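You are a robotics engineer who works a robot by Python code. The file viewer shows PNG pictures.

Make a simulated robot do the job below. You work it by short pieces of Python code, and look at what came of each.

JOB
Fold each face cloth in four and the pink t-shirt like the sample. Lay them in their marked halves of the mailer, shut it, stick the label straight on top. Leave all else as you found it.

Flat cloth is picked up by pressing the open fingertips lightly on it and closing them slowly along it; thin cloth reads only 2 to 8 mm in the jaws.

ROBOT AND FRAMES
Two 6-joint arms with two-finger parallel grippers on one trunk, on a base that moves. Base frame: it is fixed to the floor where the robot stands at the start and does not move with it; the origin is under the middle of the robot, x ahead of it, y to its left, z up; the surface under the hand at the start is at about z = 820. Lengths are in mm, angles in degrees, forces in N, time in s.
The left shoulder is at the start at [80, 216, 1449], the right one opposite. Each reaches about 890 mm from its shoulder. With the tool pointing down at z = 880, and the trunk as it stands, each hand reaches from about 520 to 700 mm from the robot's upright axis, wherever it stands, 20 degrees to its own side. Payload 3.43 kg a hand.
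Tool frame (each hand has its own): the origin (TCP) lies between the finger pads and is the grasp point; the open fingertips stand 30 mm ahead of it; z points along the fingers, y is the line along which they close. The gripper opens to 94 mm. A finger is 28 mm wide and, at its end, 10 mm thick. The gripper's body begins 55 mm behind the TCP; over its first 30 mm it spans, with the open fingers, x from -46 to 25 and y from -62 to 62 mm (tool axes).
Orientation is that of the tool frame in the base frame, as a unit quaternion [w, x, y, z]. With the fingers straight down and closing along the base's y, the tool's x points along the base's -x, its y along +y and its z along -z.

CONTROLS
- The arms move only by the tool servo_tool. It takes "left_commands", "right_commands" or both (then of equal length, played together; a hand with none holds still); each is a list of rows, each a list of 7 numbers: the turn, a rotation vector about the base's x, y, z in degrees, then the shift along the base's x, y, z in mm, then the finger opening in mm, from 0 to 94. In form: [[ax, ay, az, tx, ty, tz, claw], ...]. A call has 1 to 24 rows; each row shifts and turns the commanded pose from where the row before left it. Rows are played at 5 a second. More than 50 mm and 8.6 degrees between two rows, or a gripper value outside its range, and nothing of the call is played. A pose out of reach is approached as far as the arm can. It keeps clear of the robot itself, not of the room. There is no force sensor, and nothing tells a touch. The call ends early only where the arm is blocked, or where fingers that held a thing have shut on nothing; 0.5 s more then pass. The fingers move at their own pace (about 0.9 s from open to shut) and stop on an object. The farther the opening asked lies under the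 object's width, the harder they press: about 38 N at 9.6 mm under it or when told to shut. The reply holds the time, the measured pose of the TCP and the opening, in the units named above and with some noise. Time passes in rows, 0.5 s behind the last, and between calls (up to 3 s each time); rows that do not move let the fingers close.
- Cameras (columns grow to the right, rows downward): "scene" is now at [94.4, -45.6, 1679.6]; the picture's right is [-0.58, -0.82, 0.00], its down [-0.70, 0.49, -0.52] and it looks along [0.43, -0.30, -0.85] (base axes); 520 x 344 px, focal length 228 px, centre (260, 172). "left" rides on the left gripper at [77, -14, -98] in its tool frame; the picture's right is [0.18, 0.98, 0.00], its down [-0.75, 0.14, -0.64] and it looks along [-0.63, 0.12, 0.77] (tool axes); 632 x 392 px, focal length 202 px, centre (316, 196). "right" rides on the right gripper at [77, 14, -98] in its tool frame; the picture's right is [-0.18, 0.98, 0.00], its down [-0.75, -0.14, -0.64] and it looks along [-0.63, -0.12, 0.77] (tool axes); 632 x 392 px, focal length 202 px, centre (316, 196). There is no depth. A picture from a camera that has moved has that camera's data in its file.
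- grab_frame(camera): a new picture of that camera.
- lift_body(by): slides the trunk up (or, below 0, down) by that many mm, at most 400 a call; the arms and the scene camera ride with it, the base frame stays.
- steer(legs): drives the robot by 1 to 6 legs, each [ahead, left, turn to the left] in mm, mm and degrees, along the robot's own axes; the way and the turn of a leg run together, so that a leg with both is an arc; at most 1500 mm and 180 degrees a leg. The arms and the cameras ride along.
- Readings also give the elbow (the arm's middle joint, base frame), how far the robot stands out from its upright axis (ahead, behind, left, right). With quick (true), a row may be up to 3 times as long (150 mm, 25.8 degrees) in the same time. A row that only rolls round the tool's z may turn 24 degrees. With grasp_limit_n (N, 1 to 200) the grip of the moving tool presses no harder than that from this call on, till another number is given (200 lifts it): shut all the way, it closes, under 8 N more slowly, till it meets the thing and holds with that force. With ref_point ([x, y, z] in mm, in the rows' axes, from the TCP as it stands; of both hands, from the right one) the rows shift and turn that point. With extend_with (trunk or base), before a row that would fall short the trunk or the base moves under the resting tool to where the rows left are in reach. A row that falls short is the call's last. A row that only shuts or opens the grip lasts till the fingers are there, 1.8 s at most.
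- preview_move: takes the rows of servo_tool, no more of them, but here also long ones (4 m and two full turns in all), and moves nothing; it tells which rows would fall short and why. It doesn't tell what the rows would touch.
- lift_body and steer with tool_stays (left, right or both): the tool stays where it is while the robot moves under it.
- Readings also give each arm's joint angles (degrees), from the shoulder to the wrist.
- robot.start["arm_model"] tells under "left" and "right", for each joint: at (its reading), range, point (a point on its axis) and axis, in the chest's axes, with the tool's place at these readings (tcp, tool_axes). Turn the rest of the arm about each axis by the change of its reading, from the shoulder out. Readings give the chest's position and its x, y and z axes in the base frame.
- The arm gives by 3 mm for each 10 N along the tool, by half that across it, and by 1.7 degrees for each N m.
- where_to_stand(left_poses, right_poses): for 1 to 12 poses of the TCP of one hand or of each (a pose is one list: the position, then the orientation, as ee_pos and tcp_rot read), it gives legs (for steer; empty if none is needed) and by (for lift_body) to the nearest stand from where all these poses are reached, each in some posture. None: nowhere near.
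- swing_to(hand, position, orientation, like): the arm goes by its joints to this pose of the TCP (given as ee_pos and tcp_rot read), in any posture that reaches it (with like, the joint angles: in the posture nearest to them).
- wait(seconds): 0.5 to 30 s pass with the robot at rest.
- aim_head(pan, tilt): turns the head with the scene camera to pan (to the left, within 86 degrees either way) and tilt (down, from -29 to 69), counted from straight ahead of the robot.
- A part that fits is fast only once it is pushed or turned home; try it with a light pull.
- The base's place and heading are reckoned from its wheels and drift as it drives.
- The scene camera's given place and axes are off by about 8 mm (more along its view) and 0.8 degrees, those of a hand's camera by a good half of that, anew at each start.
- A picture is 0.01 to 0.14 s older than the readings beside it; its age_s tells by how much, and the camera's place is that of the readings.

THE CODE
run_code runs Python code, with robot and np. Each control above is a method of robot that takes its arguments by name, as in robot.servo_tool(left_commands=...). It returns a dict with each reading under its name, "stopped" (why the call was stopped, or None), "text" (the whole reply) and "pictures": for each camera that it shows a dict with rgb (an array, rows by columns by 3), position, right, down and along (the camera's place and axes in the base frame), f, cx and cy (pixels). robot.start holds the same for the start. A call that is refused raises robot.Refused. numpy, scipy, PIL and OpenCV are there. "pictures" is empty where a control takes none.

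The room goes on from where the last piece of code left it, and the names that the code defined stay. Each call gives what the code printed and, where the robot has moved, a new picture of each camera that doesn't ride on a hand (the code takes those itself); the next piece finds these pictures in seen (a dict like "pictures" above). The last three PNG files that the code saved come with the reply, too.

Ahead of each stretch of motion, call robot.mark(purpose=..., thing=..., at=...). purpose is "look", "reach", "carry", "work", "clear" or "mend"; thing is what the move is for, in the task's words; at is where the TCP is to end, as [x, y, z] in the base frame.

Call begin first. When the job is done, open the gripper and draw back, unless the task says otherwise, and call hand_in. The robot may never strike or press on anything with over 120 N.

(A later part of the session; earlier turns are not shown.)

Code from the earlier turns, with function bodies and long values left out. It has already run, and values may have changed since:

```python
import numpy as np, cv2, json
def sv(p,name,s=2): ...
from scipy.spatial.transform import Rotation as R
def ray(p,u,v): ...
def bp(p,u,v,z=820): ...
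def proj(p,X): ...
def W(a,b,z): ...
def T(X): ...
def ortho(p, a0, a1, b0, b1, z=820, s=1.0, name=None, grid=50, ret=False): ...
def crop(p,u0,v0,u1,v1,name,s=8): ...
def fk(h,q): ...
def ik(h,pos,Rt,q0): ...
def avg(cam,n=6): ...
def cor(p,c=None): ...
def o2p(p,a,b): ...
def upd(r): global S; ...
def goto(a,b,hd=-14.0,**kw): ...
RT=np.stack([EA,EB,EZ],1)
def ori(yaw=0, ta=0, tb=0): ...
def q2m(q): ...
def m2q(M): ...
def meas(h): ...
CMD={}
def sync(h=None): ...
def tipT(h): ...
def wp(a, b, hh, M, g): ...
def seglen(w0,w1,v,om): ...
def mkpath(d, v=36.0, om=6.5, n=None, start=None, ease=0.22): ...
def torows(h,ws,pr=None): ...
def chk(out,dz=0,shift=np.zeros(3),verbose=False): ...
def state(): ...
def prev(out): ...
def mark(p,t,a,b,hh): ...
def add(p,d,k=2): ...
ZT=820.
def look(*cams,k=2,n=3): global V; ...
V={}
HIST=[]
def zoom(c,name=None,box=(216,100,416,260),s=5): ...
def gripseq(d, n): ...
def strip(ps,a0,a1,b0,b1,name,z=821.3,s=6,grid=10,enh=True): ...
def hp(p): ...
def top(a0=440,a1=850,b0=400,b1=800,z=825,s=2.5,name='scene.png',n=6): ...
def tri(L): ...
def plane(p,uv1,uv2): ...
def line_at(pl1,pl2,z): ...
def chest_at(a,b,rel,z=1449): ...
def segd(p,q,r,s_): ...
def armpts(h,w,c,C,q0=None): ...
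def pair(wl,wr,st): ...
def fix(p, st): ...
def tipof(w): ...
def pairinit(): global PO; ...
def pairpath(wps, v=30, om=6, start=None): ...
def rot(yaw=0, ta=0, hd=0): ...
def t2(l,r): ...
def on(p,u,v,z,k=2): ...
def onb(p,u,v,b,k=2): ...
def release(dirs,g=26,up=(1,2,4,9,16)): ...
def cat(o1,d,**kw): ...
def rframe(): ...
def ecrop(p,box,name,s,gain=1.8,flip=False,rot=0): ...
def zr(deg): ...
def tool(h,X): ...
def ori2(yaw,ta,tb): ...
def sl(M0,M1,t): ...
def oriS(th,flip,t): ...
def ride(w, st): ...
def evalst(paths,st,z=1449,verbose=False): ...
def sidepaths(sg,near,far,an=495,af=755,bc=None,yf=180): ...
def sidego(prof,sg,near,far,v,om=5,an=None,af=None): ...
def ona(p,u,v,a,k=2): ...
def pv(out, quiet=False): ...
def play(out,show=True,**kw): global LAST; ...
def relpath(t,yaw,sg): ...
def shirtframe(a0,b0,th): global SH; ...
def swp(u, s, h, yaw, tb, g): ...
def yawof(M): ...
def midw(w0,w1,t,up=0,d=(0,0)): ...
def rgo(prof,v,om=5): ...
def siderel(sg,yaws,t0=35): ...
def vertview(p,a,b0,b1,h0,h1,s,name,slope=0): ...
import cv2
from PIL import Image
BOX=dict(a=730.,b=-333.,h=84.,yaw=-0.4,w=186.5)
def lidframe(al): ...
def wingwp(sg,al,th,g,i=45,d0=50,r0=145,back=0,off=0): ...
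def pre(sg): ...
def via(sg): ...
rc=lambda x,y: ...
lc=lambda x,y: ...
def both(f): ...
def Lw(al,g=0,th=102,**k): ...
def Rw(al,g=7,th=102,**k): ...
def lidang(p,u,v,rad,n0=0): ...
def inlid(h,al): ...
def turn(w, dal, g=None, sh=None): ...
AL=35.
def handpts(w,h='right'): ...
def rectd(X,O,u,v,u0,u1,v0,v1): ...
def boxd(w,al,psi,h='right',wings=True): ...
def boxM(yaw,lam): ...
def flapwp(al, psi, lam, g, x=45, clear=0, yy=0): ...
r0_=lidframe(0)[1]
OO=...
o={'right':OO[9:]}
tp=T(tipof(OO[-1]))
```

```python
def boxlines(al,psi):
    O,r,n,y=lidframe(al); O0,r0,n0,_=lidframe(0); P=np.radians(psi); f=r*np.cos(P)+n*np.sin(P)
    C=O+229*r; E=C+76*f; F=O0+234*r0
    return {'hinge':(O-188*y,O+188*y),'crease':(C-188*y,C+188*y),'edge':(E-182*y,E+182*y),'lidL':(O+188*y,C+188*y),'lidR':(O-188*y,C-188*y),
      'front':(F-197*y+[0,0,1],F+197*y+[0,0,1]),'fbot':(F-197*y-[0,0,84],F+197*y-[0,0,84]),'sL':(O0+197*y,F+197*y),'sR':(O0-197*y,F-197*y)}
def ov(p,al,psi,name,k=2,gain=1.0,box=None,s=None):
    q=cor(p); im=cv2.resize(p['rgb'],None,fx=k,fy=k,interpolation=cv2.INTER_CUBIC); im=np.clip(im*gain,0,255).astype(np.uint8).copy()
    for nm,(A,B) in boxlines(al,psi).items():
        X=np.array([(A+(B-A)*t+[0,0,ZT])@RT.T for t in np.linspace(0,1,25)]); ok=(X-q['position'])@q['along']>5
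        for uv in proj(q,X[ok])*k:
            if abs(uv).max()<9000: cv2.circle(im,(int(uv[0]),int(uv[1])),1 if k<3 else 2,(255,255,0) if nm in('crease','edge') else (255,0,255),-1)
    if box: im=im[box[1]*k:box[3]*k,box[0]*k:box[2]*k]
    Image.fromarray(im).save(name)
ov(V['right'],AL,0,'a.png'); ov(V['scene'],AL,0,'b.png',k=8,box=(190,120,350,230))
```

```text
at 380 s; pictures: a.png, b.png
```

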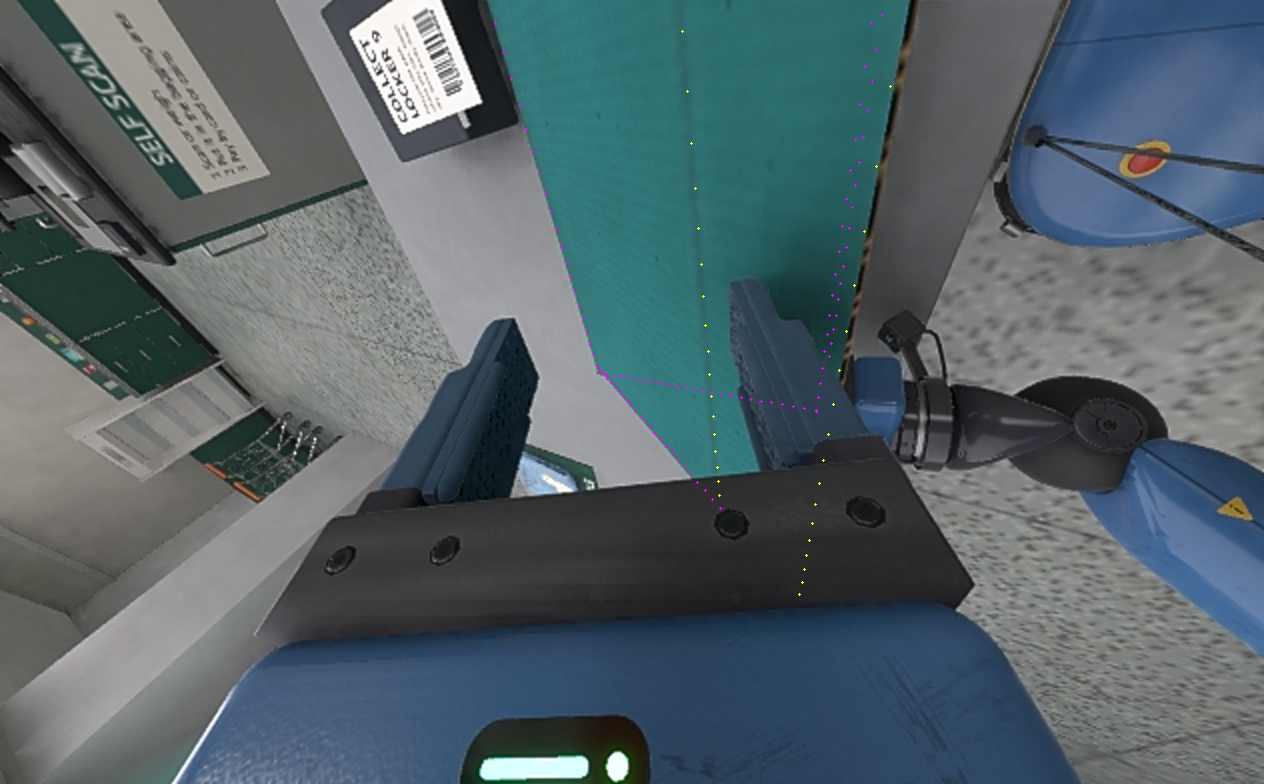

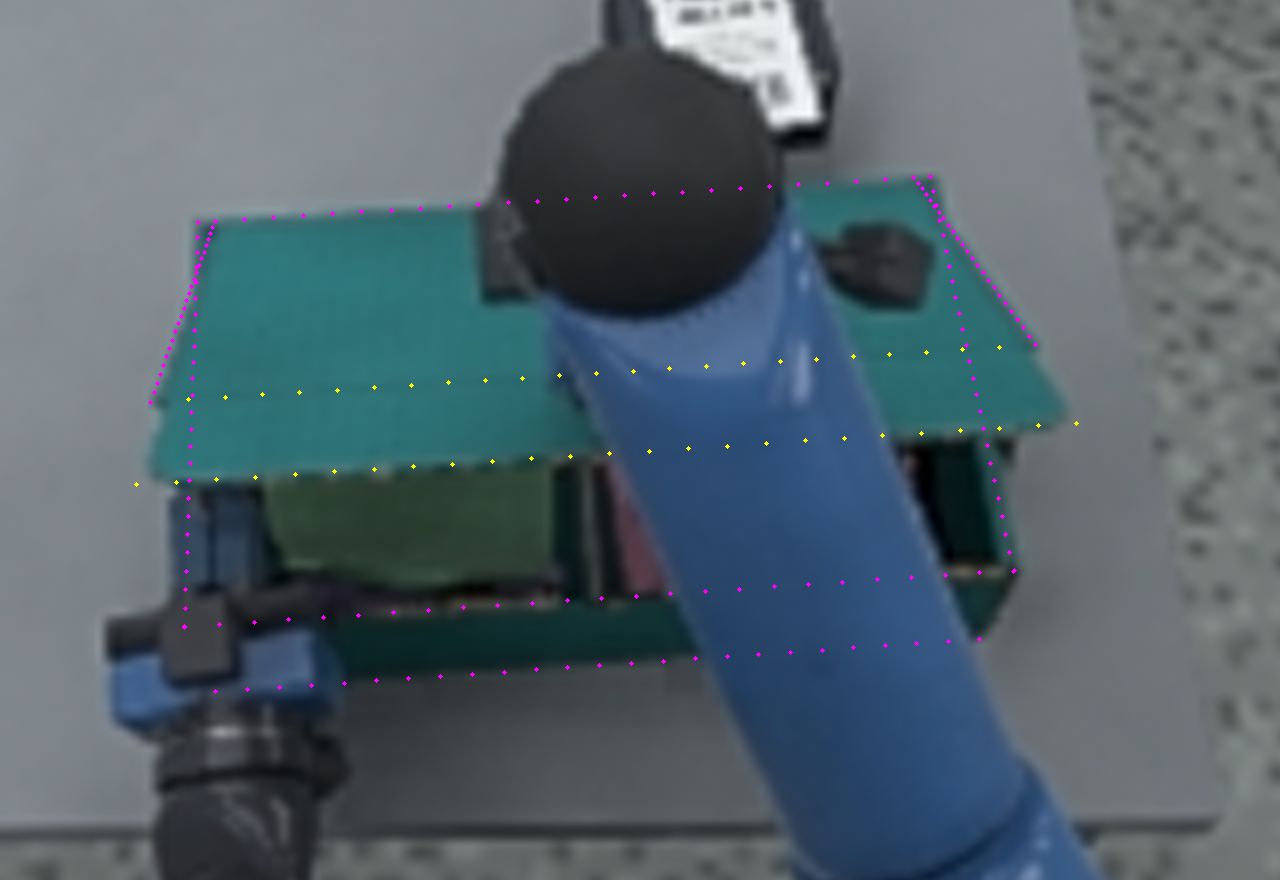

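```python
def fartip(w,al):
    O,r,n,y=lidframe(al); p,M,g=w; Z=RT.T@M; e=Z[:,1]*np.sign(Z[:,1]@r0_); tp=T(tipof(w))-[0,0,ZT]
    out=[]
    for off in (g/2,g/2+10):
        X=tp-off*e-O; out.append((round(229-X@r,1),round(-X@n-3.3,1)))
    return out
ws=[]
for psi,lam,g,x in [(0,27,72,52),(20,25,72,52),(40,22,72,52),(60,19,72,52),(75,18,72,52),(90,18,68,50),(100,18,62,48),(105,18,58,47)]:
    w=flapwp(AL,psi,lam,g,x); ws.append(w); print(psi,(T(tipof(w))-[0,0,ZT]).round(),fartip(w,AL),boxd(w,AL,psi))
o=mkpath({'right':ws},v=14); chk(o,verbose=True); pv(o)
```

```text
0 [ 553. -341.  269.] [(np.float64(-13.5), np.float64(72.4)), (np.float64(-8.8), np.float64(81.2))] {'lid': 49, 'flap': 3, 'front': 163, 'side': 239, 'table': 248, 'wing': 189}
20 [ 545. -341.  251.] [(np.float64(-9.0), np.float64(53.0)), (np.float64(-4.0), np.float64(61.7))] {'lid': 45, 'flap': 3, 'front': 147, 'side': 229, 'table': 232, 'wing': 185}
40 [ 543. -341.  231.] [(np.float64(2.7), np.float64(34.6)), (np.float64(8.2), np.float64(43.0))] {'lid': 38, 'flap': 3, 'front': 129, 'side': 218, 'table': 214, 'wing': 178}
60 [ 538. -341.  208.] [(np.float64(13.5), np.float64(11.6)), (np.float64(19.3), np.float64(19.7))] {'lid': 15, 'flap': 3, 'front': 109, 'side': 206, 'table': 193, 'wing': 171}
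75 [ 545. -341.  196.] [(np.float64(26.7), np.float64(4.8)), (np.float64(32.7), np.float64(12.8))] {'lid': 8, 'flap': 3, 'front': 96, 'side': 200, 'table': 181, 'wing': 158}
90 [ 554. -341.  187.] [(np.float64(37.6), np.float64(1.0)), (np.float64(43.6), np.float64(9.0))] {'lid': 4, 'flap': 3, 'front': 88, 'side': 196, 'table': 173, 'wing': 149}
100 [ 559. -340.  183.] [(np.float64(42.4), np.float64(-1.6)), (np.float64(48.4), np.float64(6.4))] {'lid': 2, 'flap': 3, 'front': 86, 'side': 195, 'table': 170, 'wing': 144}
105 [ 561. -340.  181.] [(np.float64(43.9), np.float64(-3.2)), (np.float64(49.9), np.float64(4.8))] {'lid': 0, 'flap': 3, 'front': 86, 'side': 194, 'table': 169, 'wing': 142}
right rows 9 err 0.0 [] min [ -34.    9.  108.  -14. -110.  -67.] max [ -31.   12.  123.   -8. -103.  -65.] step [1. 1. 3. 1. 2. 1.]
[[ -34.   12.  123.  -14. -110.  -67.    0.]
 [ -34.   11.  122.  -14. -110.  -67.    0.]
 [ -34.   10.  121.  -13. -109.  -66.    0.]
 [ -33.   10.  119.  -11. -109.  -66.    0.]
 [ -33.   10.  117.  -10. -109.  -65.    0.]
 [ -33.    9.  115.   -9. -108.  -65.    0.]
 [ -32.   10.  112.   -9. -106.  -65.    0.]
 [ -31.   11.  110.   -8. -104.  -66.    0.]
 [ -31.   11.  108.   -8. -103.  -66.    0.]]
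PV: every row is in reach
at 380 s; pictures: scene
```

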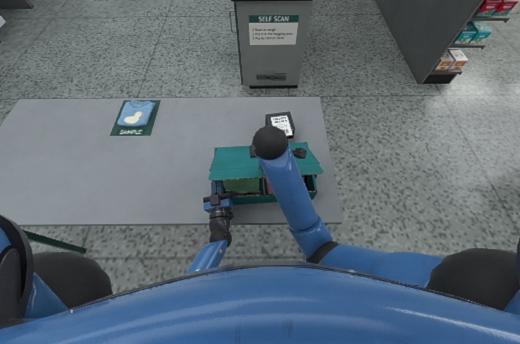

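```python
ws=[flapwp(AL,*a) for a in [(0,27,72,52),(20,25,72,52),(40,22,72,52),(55,20,72,52),(68,18,72,52)]]
o=mkpath({'right':ws},v=11); chk(o); 
tp=T(tipof(ws[-1])); mark('work','mailer tuck flap',tp[0],tp[1],tp[2]-ZT)
if 'every row is in reach' in pv(o)['text']: play(o)
look('right','scene','left'); ov(V['right'],AL,68,'right.png'); ov(V['scene'],AL,68,'scene.png',k=8,box=(190,120,350,230))
```

```text
right rows 9 err 0.0 [] min [ -34.    9.  114.  -14. -110.  -68.] max [ -32.   12.  122.   -9. -108.  -65.] step [1. 1. 2. 1. 0. 1.]
PV: every row is in reach
left tip [ 574.8 -159.8  120.1] gap 6.5 meas-cmd [ 0.6 -0.9 -2. ] [ 0.1  0.3 -0.4] q [ -20.  -15.   79. -137.  -42.  151.]
right tip [ 542.6 -341.6  204.5] gap 72.9 meas-cmd [ 1.1 -0.4  3.6] [ 0.3  0.5 -0.1] q [ -32.   10.  114.   -8. -109.  -65.]
t 382.1 chest z 1449.1
at 382 s; pictures: scene, left.png, right.png, scene.png
```

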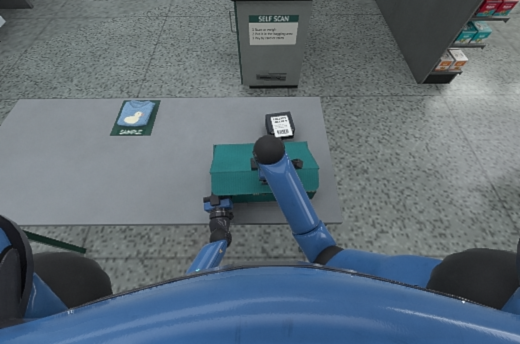

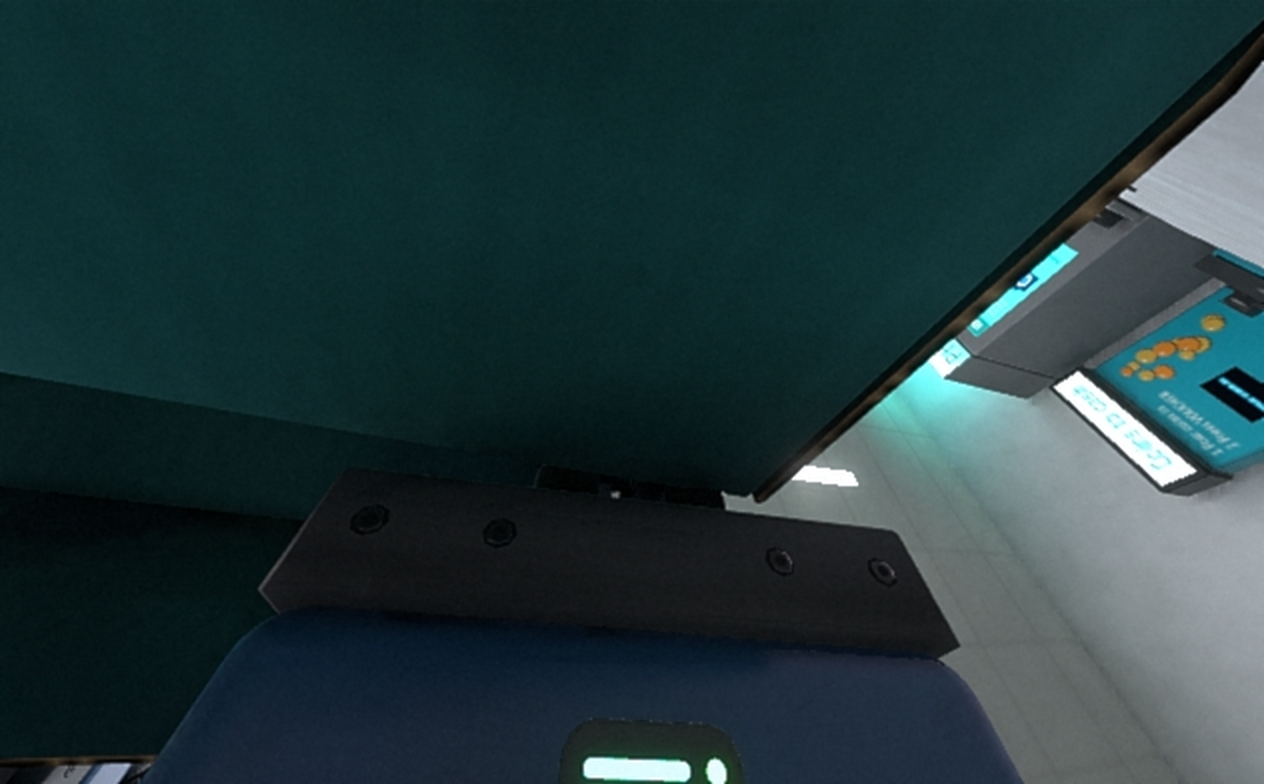

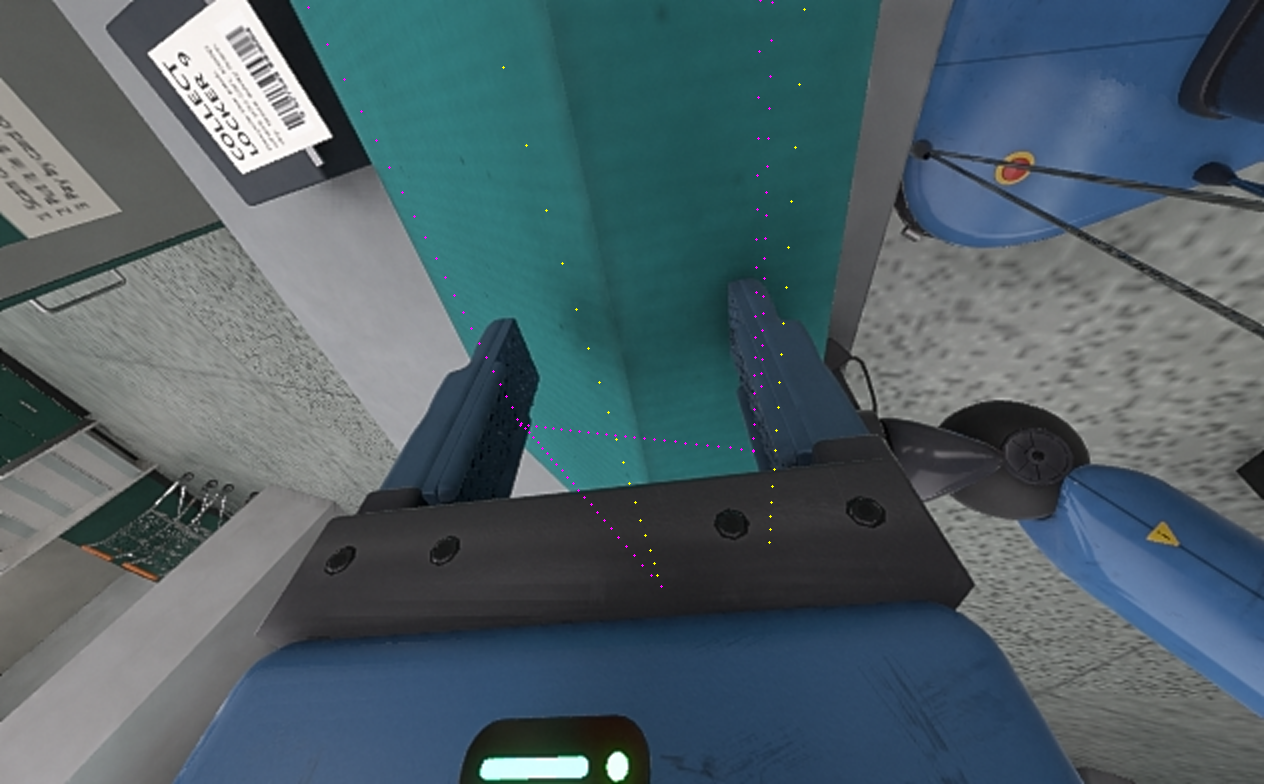

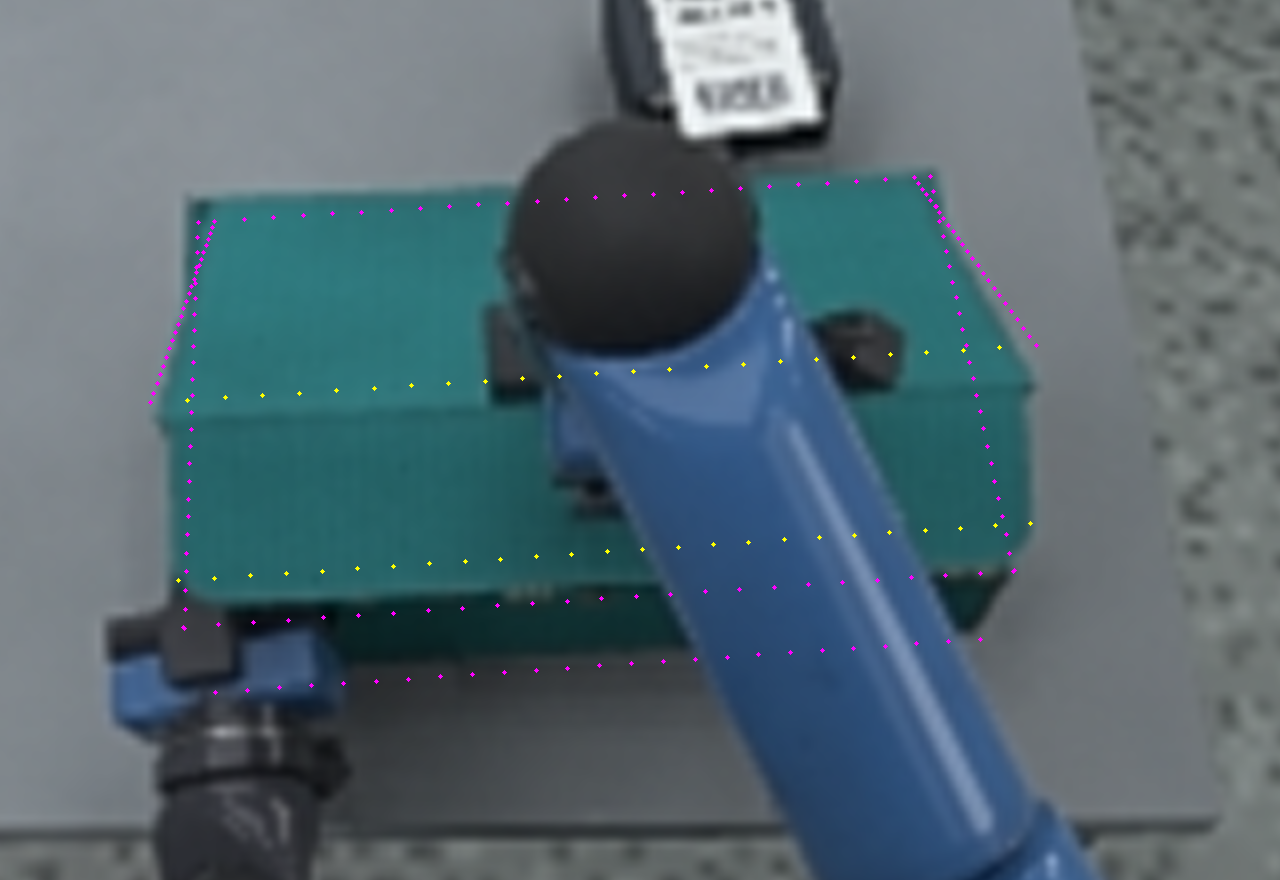

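```python
from scipy.optimize import least_squares
def lidpose(x):
    # x: hinge centre a,b,h, yaw, roll (about the box's a axis), al, psi
    Z=zr(x[3])@R.from_rotvec([np.radians(x[4]),0,0]).as_matrix(); A=np.radians(x[5]); P=np.radians(x[6])
    r=Z@np.array([-np.cos(A),0,np.sin(A)]); n=Z@np.array([-np.sin(A),0,-np.cos(A)]); y=Z@np.array([0,1.,0])
    return np.array(x[:3]),r,n,y,r*np.cos(P)+n*np.sin(P)
def feats(x):
    O,r,n,y,f=lidpose(x); C=O+229*r; E=C+76*f
    return {'hinge':(O-188*y,O+188*y),'crease':(C-188*y,C+188*y),'edge':(E-170*y,E+170*y),'lidL':(O+188*y,C+188*y),'lidR':(O-188*y,C-188*y)}
def lined(p,A,B,uv):
    q=cor(p); P0=T(q['position'])-[0,0,ZT]; d=T(ray(q,*uv)); nn=np.cross(A-P0,B-P0); nn/=np.linalg.norm(nn)
    return nn@d*q['f']
def fitlid(obs,x0,prior=None):
    def res(x):
        F=feats(x); r=[lined(p,*F[k],uv) for p,k,uv in obs]
        if prior is not None: r+=list((x-x0)*prior)
        return np.array(r)
    s=least_squares(res,x0); return s.x,s.fun
sc=lambda u,v:(190+u/8,120+v/8); hc=lambda u,v:(u/2,v/2)
ps,pr=V['scene'],V['right']
obs=[(ps,'hinge',sc(230,199)),(ps,'hinge',sc(900,173)),(ps,'crease',sc(180,420)),(ps,'crease',sc(1010,384)),(ps,'edge',sc(230,602)),(ps,'edge',sc(980,571)),
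     (ps,'lidL',sc(158,418)),(ps,'lidR',sc(1033,381)),
     (pr,'hinge',hc(288,0)),(pr,'hinge',hc(478,340)),(pr,'crease',hc(543,0)),(pr,'crease',hc(648,483)),(pr,'edge',hc(882,0)),(pr,'edge',hc(828,338)),(pr,'lidL',hc(524,455)),(pr,'lidL',hc(570,491))]
x,f=fitlid(obs,np.array([740,-330,84,3,0,30,40.]),np.array([.02]*7)); print(x.round(1),f.round(1))
O,r,n,y,fl=lidpose(x); print('crease',(O+229*r).round(), 'edge',(O+229*r+76*fl).round())
zoom('scene','scene.png',(190,120,350,230),8)
```

```text
[ 735.9 -327.2   97.     2.8    1.6   31.3   58.7] [ 0.8  0.5 -0.2 -0.6 -0.3 -1.3 -1.5  0.6  2.2 -4.9 -0.2  1.1 -0.3  0.3  2.9 -0.5 -0.1  0.1  0.3 -0.   0.   0.   0.4]
crease [ 541. -340.  216.] edge [ 473. -343.  181.]
at 382 s; pictures: scene.png
```

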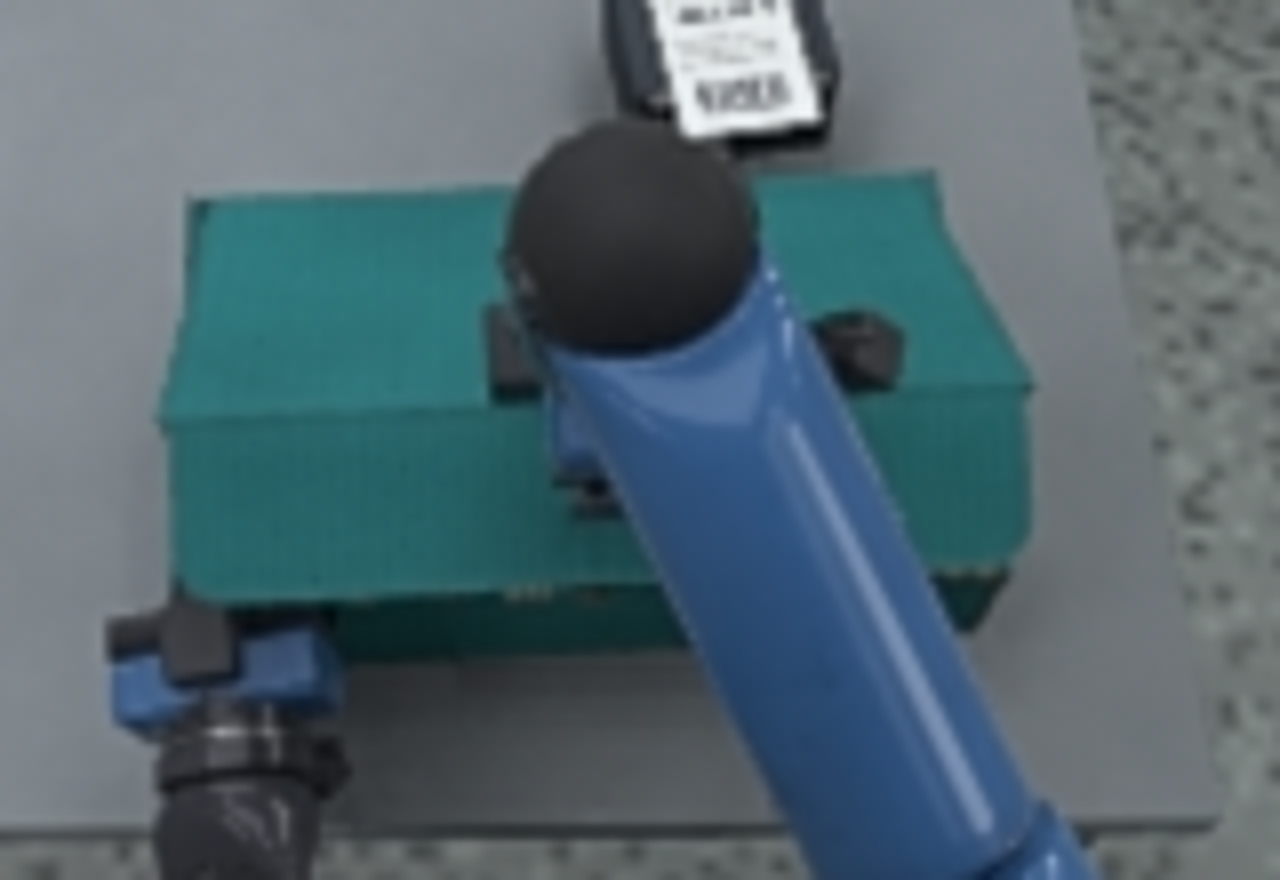

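```python
pl=V['left']; pl0=[p for p in HIST if np.linalg.norm(np.array(p['position'])-pl['position'])<8]
print(len(pl0))
def gm(p,name,g=0.5,k=2,box=None):
    im=cv2.resize(p['rgb'],None,fx=k,fy=k,interpolation=cv2.INTER_CUBIC).astype(float)
    im=(np.clip(im/255,0,1)**g*255).astype(np.uint8)
    if box: im=im[box[1]*k:box[3]*k,box[0]*k:box[2]*k]
    Image.fromarray(im).save(name)
gm(avg('left',8),'a.png'); gm(pl0[-2],'b.png'); gm(avg('scene',10),'c.png',0.6,14,(195,170,275,225))
```

```text
3
at 382 s; pictures: a.png, b.png, c.png
```

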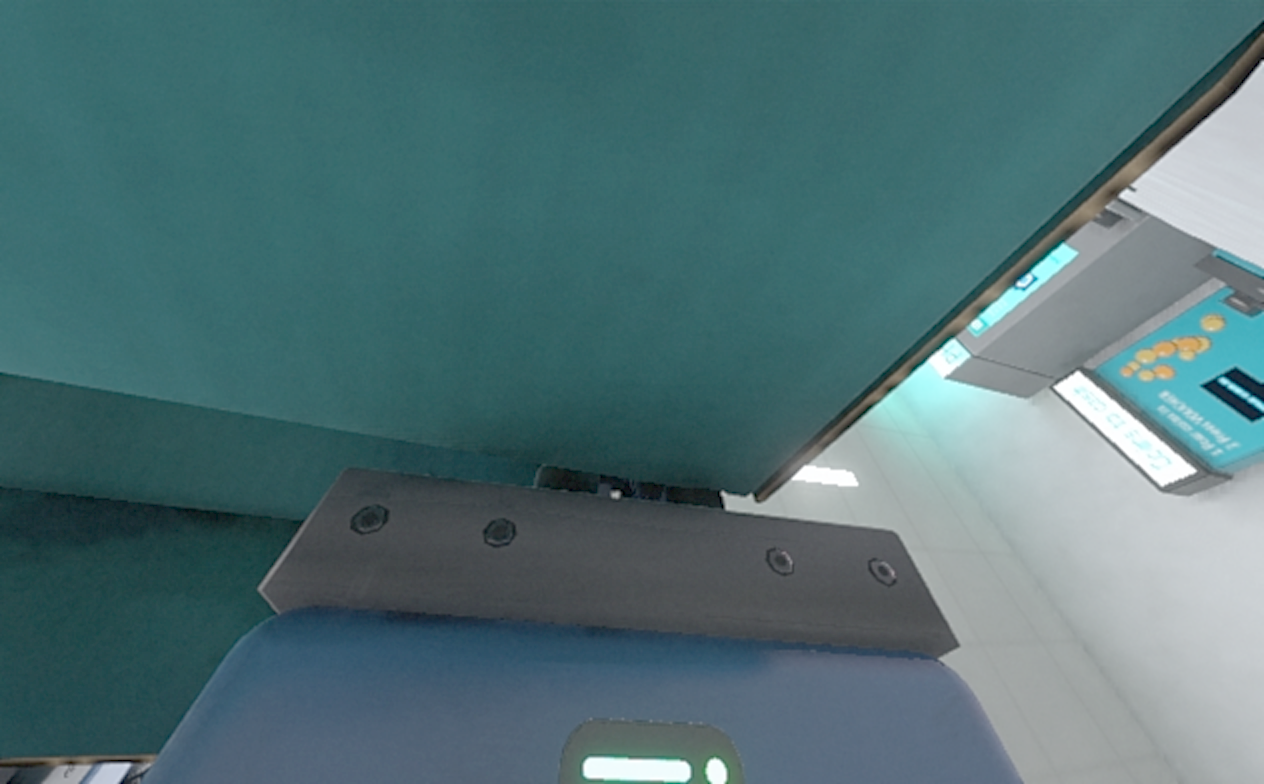

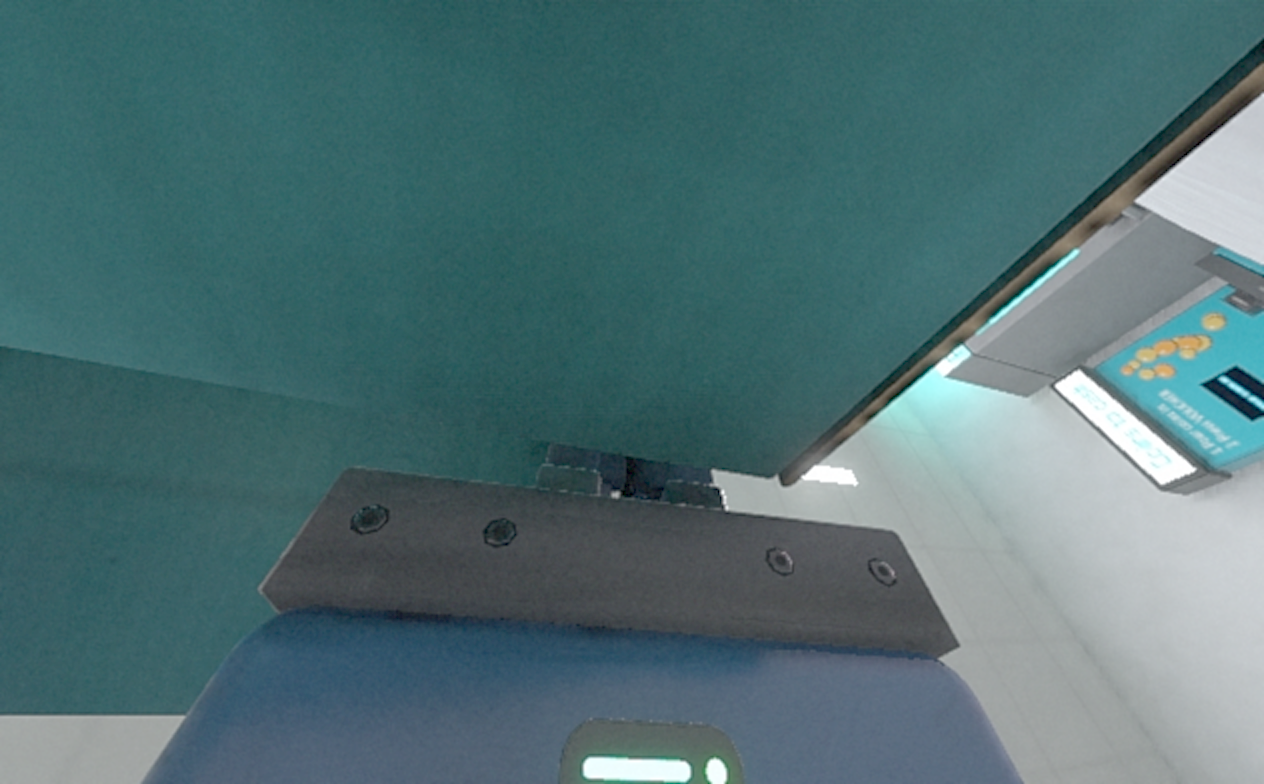

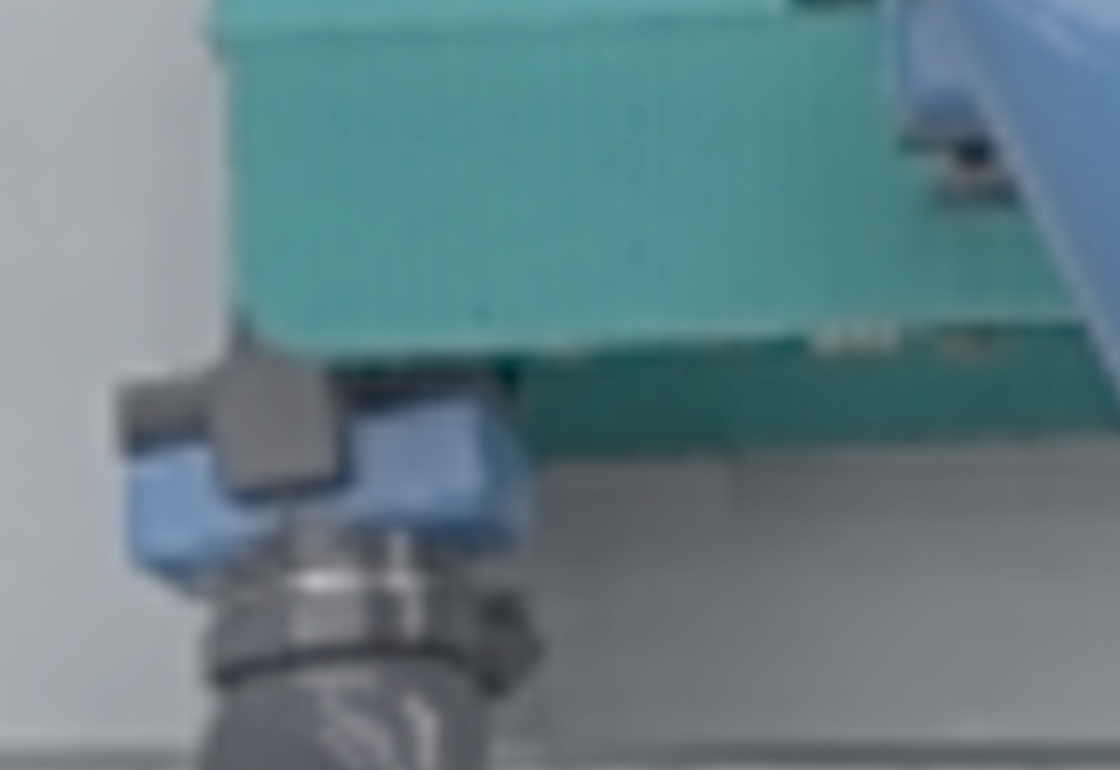

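```python
def plane(p,uv1,uv2):
    q=cor(p); P0=T(q['position'])-[0,0,ZT]; n=np.cross(T(ray(q,*uv1)),T(ray(q,*uv2))); n/=np.linalg.norm(n); return n,n@P0
def lineat(pls,b):
    A=np.array([[n[0],n[2]] for n,d in pls]); B=np.array([d-n[1]*b for n,d in pls]); x,res,_,_=np.linalg.lstsq(A,B,rcond=None); return x.round(1),(A@x-B).round(1)
E=[plane(ps,sc(230,602),sc(980,571)),plane(pr,hc(882,0),hc(828,338)),plane(pl,hc(0,757),hc(155,757))]
Cc=[plane(ps,sc(180,420),sc(1010,384)),plane(pr,hc(543,0),hc(648,483)),plane(pl,hc(0,487),hc(300,520))]
H=[plane(ps,sc(230,199),sc(900,173)),plane(pr,hc(288,0),hc(478,340))]
Fw=[plane(ps,sc(950,572),sc(520,596)),plane(pl,hc(0,372),hc(450,448))]
for b in (-170,-260,-340,-420): print(b,'edge',lineat(E,b),'crease',lineat(Cc,b),'hinge',lineat(H,b)[0],'front',lineat(Fw,b)[0])
p,M,g=meas('left')
for nm,pt in [('knob',(-46,0,-55)),('knob back',(-46,0,-85)),('body top',(-25,0,-55)),('body bottom',(25,0,-55)),('finger top mid',(-14,0,-20)),('tip',(0,0,30))]:
    print(nm,(T(p+M@np.array(pt,float))-[0,0,ZT]).round(1))
p,M,g=meas('right')
for s in (-1,1):
    for off in (0,10): print('right finger',s,off,(T(p+M@np.array([0,s*(g/2+off),30.]))-[0,0,ZT]).round(1))
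```

```text
-170 edge (array([464.7, 182.8]), array([ 0.1, -0.6, -0.7])) crease (array([536.1, 213.9]), array([-0.9, -1. , -0.1])) hinge [781.   35.6] front [499.8  92.8]
-260 edge (array([469.5, 177.7]), array([-0.1,  0.4,  0.5])) crease (array([539.8, 211.9]), array([-0.8, -0.9, -0.1])) hinge [768.3  55.7] front [504.1  91.5]
-340 edge (array([473.7, 173.2]), array([-0.2,  1.3,  1.5])) crease (array([543. , 210.1]), array([-0.7, -0.8, -0.1])) hinge [757.1  73.7] front [507.9  90.3]
-420 edge (array([477.9, 168.8]), array([-0.4,  2.2,  2.6])) crease (array([546.3, 208.3]), array([-0.6, -0.7, -0.1])) hinge [745.8  91.6] front [511.7  89.2]
knob [ 485.3 -163.7  156.2]
knob back [ 455.7 -167.3  153. ]
body top [ 487.9 -166.6  135.6]
body bottom [ 494.  -173.3   86.4]
finger top mid [ 523.8 -163.9  128.5]
tip [ 574.8 -159.8  120.1]
right finger -1 0 [ 577.3 -339.8  215.5]
right finger -1 10 [ 586.8 -339.4  218.5]
right finger 1 0 [ 507.8 -343.3  193.5]
right finger 1 10 [ 498.3 -343.8  190.5]
at 382 s; pictures: none, as the robot has not moved
```

```python
def vwp(Pa,Ph,lam,g,b=None):
    # pose by the near fingertip's inner edge (a,h at the box's middle)
    M=boxM(90,lam); Z=RT.T@M; e=Z[:,1]*np.sign(Z[:,1]@r0_)
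    if b is None: b=BOX['b']-(BOX['a']-Pa)*np.tan(np.radians(BOX['yaw']))
    return wp(*(np.array([Pa,b,Ph])-g/2*e),M,g)
def fing(h='right',w=None):
    p,M,g=w or meas(h); X=[(T(p+M@np.array([0,s*g/2,30.]))-[0,0,ZT]).round(1) for s in (-1,1)]; return sorted(X,key=lambda x:x[0])
print(fing(w=CMD['right']))
ws=[vwp(513,186.5,17,72),vwp(519.5,181,15.5,68)]
o=mkpath({'right':ws},v=5); chk(o)
tp=T(tipof(ws[-1])); mark('work','mailer tuck flap',tp[0],tp[1],tp[2]-ZT)
if 'every row is in reach' in pv(o)['text']: play(o)
print(fing())
look('right','scene','left'); ov(V['right'],AL,80,'right.png'); ov(V['scene'],AL,80,'scene.png',k=8,box=(190,120,350,230)); gm(V['left'],'left.png')
```

```text
[array([ 507.5, -343.1,  189.8]), array([ 575.9, -339.4,  212. ])]
right rows 5 err 0.0 [] min [ -32.   10.  110.   -9. -108.  -66.] max [ -31.   12.  113.   -7. -108.  -65.] step [0. 1. 1. 0. 1. 0.]
PV: every row is in reach
left tip [ 575.2 -159.   120.7] gap 6.5 meas-cmd [ 1.  -0.3 -1.4] [ 0.   0.4 -0.1] q [ -20.  -15.   79. -136.  -42.  150.]
right tip [ 551.9 -340.9  193. ] gap 69.1 meas-cmd [ 0.1 -0.5  3. ] [0.4 0.7 0.2] q [ -31.   12.  110.   -7. -108.  -66.]
t 383.4 chest z 1449.2
[array([ 518.6, -342.8,  184.2]), array([ 585.3, -339.1,  201.8])]
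at 383 s; pictures: scene, right.png, scene.png, left.png
```

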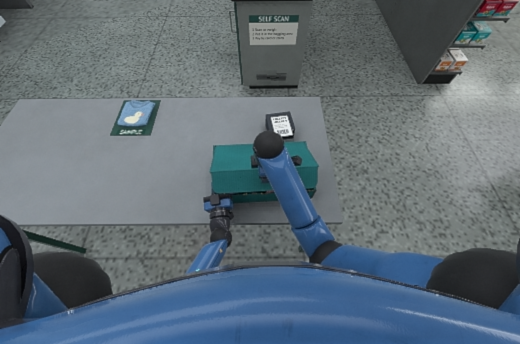

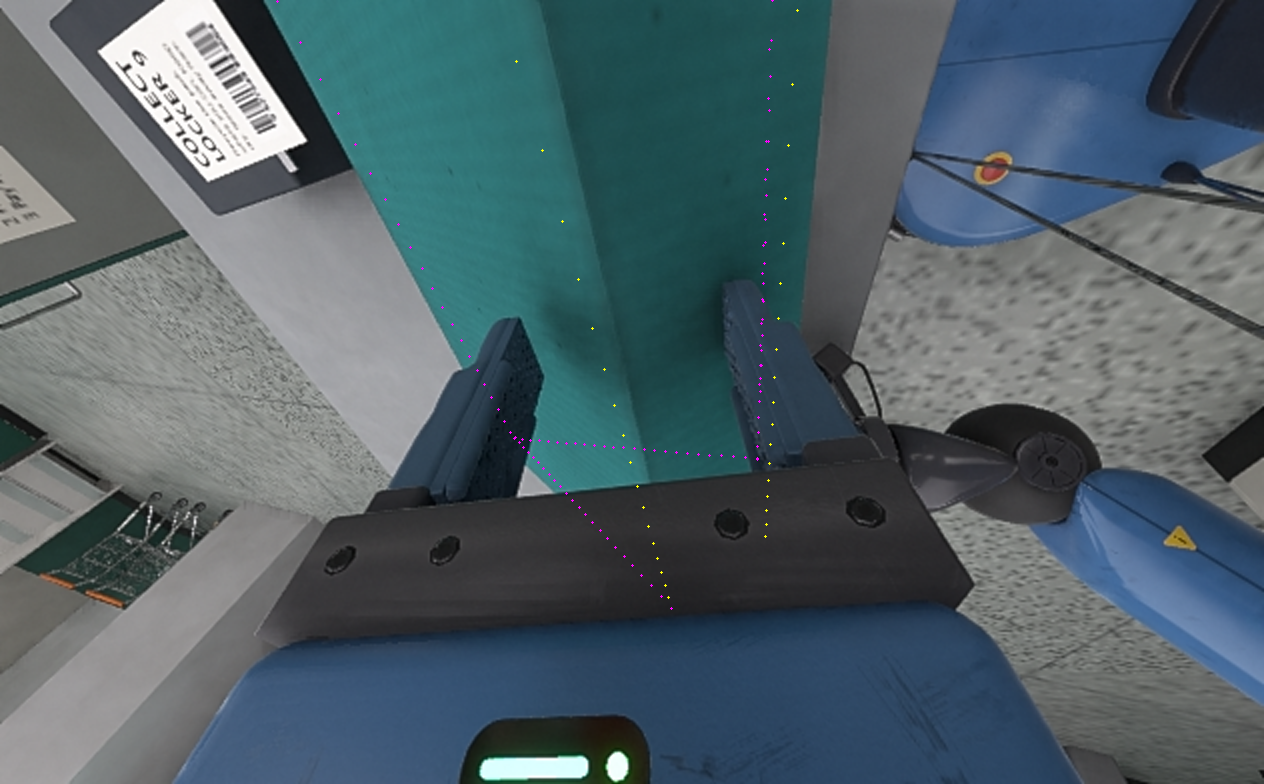

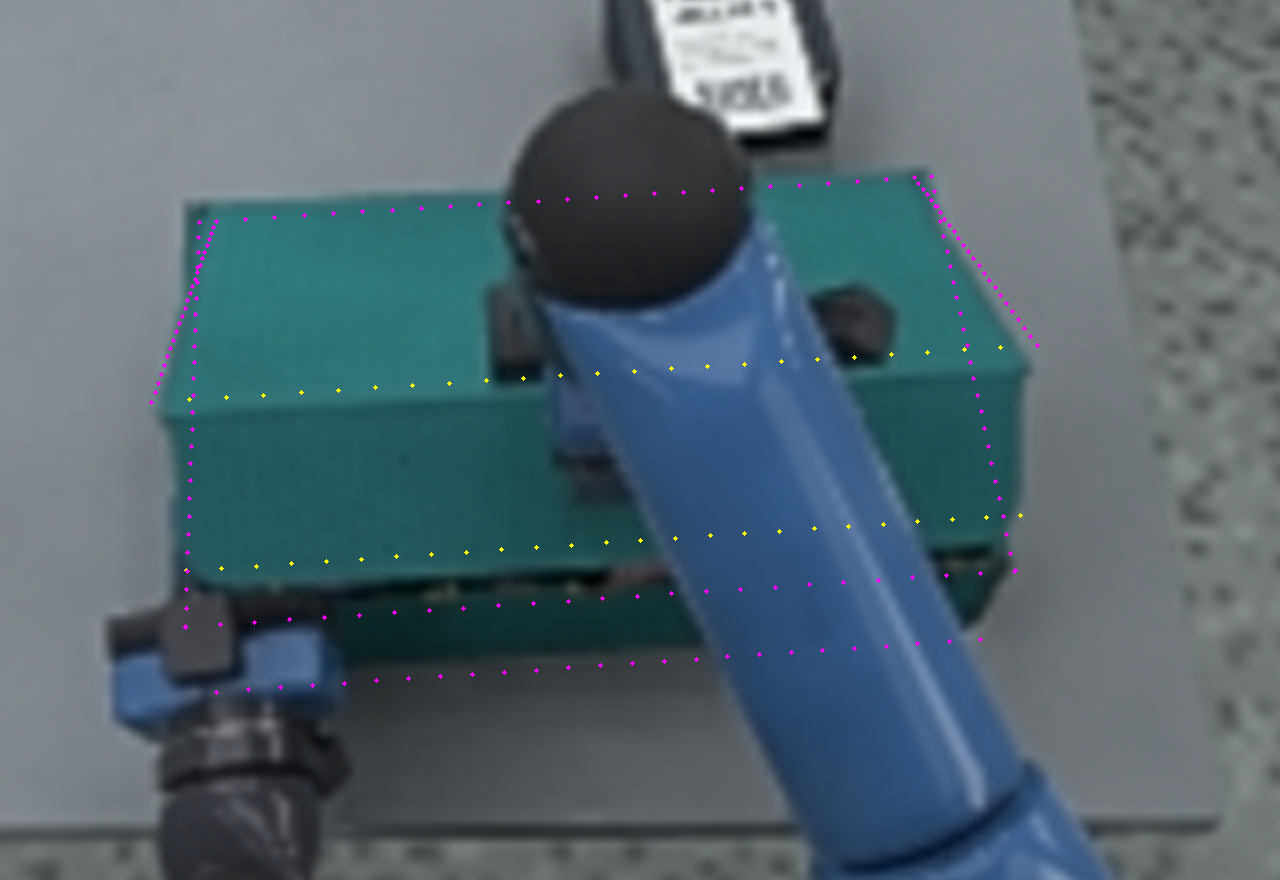

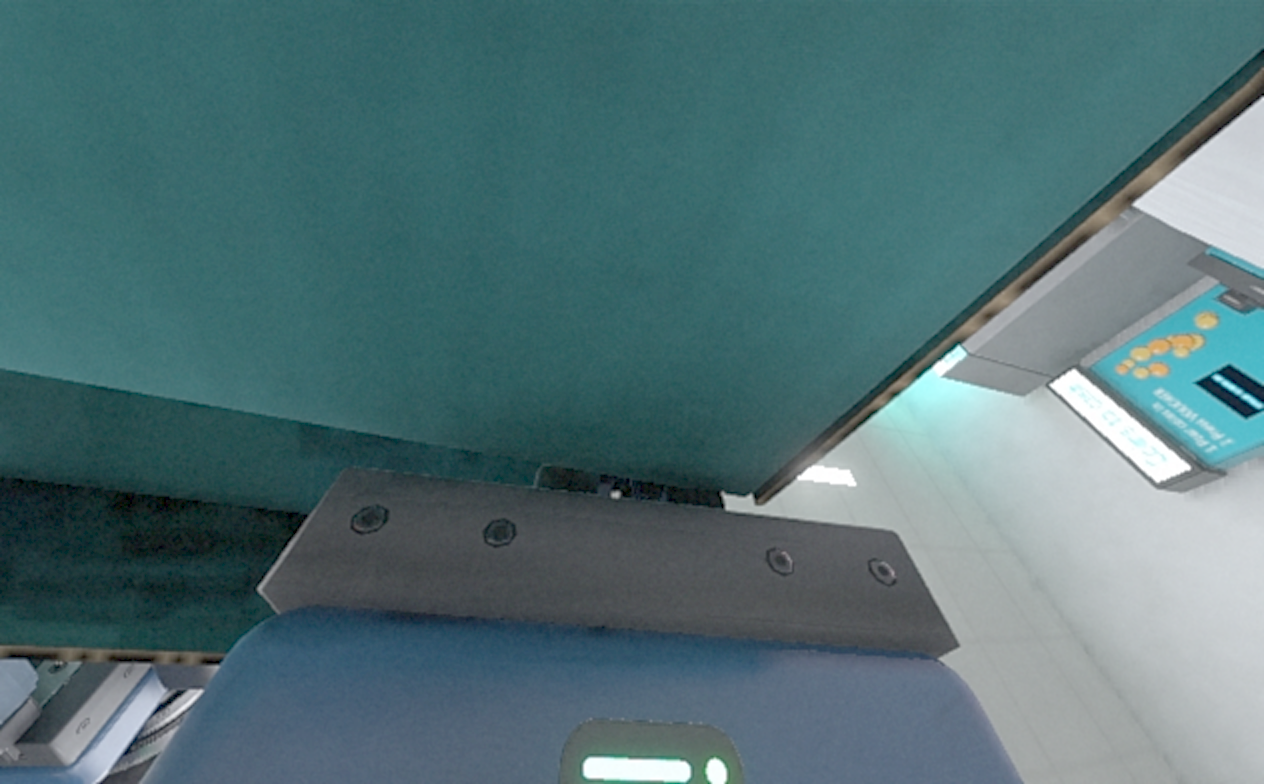

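```python
state(); print(fing())
ps,pr,pl=V['scene'],V['right'],V['left']
E=[plane(ps,sc(230,588),sc(980,547)),plane(pr,hc(831,0),hc(803,315)),plane(pl,hc(0,653),hc(215,659))]
Cc=[plane(ps,sc(180,414),sc(1010,370)),plane(pr,hc(537,0),hc(650,483)),plane(pl,hc(0,478),hc(300,513))]
Fw=[plane(ps,sc(950,562),sc(440,591)),plane(pl,hc(0,369),hc(450,447))]
for b in (-170,-260,-340,-420):
    e,c=lineat(E,b),lineat(Cc,b); d=c[0]-e[0]
    print(b,'edge',e,'crease',c,'front',lineat(Fw,b)[0],'len',np.hypot(*d).round(1),'slope',np.degrees(np.arctan2(d[1],d[0])).round(1))
p,M,g=meas('left')
for nm,pt in [('knob',(-46,0,-55)),('body top',(-25,0,-55)),('body bottom',(25,0,-55)),('finger top mid',(-14,0,-20))]:
    print(nm,(T(p+M@np.array(pt,float))-[0,0,ZT]).round(1))
```

```text
left tip [ 575.2 -159.   120.7] gap 6.5 meas-cmd [ 1.  -0.3 -1.4] [ 0.   0.4 -0.1] q [ -20.  -15.   79. -136.  -42.  150.]
right tip [ 551.9 -340.9  193. ] gap 69.1 meas-cmd [ 0.1 -0.5  3. ] [0.4 0.7 0.2] q [ -31.   12.  110.   -7. -108.  -66.]
t 383.4 chest z 1449.2
[array([ 518.6, -342.8,  184.2]), array([ 585.3, -339.1,  201.8])]
-170 edge (array([480.4, 161.3]), array([0.2, 1.5, 1.3])) crease (array([538.8, 213.3]), array([-0.6, -0.6, -0.1])) front [502.6  96.8] len 78.2 slope 41.7
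-260 edge (array([485.3, 158.7]), array([0.1, 0.7, 0.6])) crease (array([543.5, 211.7]), array([-0.6, -0.7, -0.1])) front [507.4  94.7] len 78.7 slope 42.3
-340 edge (array([489.8, 156.3]), array([0., 0., 0.])) crease (array([547.7, 210.2]), array([-0.7, -0.8, -0.1])) front [511.6  92.8] len 79.1 slope 43.0
-420 edge (array([494.2, 154. ]), array([-0.1, -0.7, -0.6])) crease (array([551.9, 208.7]), array([-0.8, -0.8, -0.1])) front [515.9  90.9] len 79.5 slope 43.5
knob [ 485.7 -163.5  157. ]
body top [ 488.3 -166.3  136.3]
body bottom [ 494.4 -173.    87.1]
finger top mid [ 524.1 -163.4  129.2]
at 383 s; pictures: none, as the robot has not moved
```

```python
ws=[vwp(523,178,13.5,63),vwp(527,175.5,13,57)]
o=mkpath({'right':ws},v=3.5,n=5); chk(o)
tp=T(tipof(ws[-1])); mark('work','mailer tuck flap',tp[0],tp[1],tp[2]-ZT)
if 'every row is in reach' in pv(o)['text']: play(o,grasp_limit_n=32)
print(fing())
look('right','scene','left'); ov(V['right'],AL,90,'right.png'); ov(V['scene'],AL,90,'scene.png',k=8,box=(190,120,350,230)); gm(V['left'],'left.png')
```

```text
right rows 5 err 0.0 [] min [ -31.   12.  107.   -7. -108.  -66.] max [ -30.   13.  109.   -6. -108.  -66.] step [0. 0. 1. 0. 1. 0.]
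PV: every row is in reach
left tip [ 575.6 -159.   120.7] gap 6.5 meas-cmd [ 1.4 -0.5 -1.4] [0.2 0.3 0.2] q [ -20.  -15.   79. -136.  -43.  150.]
right tip [ 554.4 -341.3  186.5] gap 57.8 meas-cmd [-0.3 -1.   4.6] [0.6 0.  0.3] q [ -30.   13.  108.   -6. -109.  -66.]
t 384.8 chest z 1449.2
[array([ 526.3, -342.9,  180. ]), array([ 582.5, -339.7,  193. ])]
at 385 s; pictures: scene, right.png, scene.png, left.png
```

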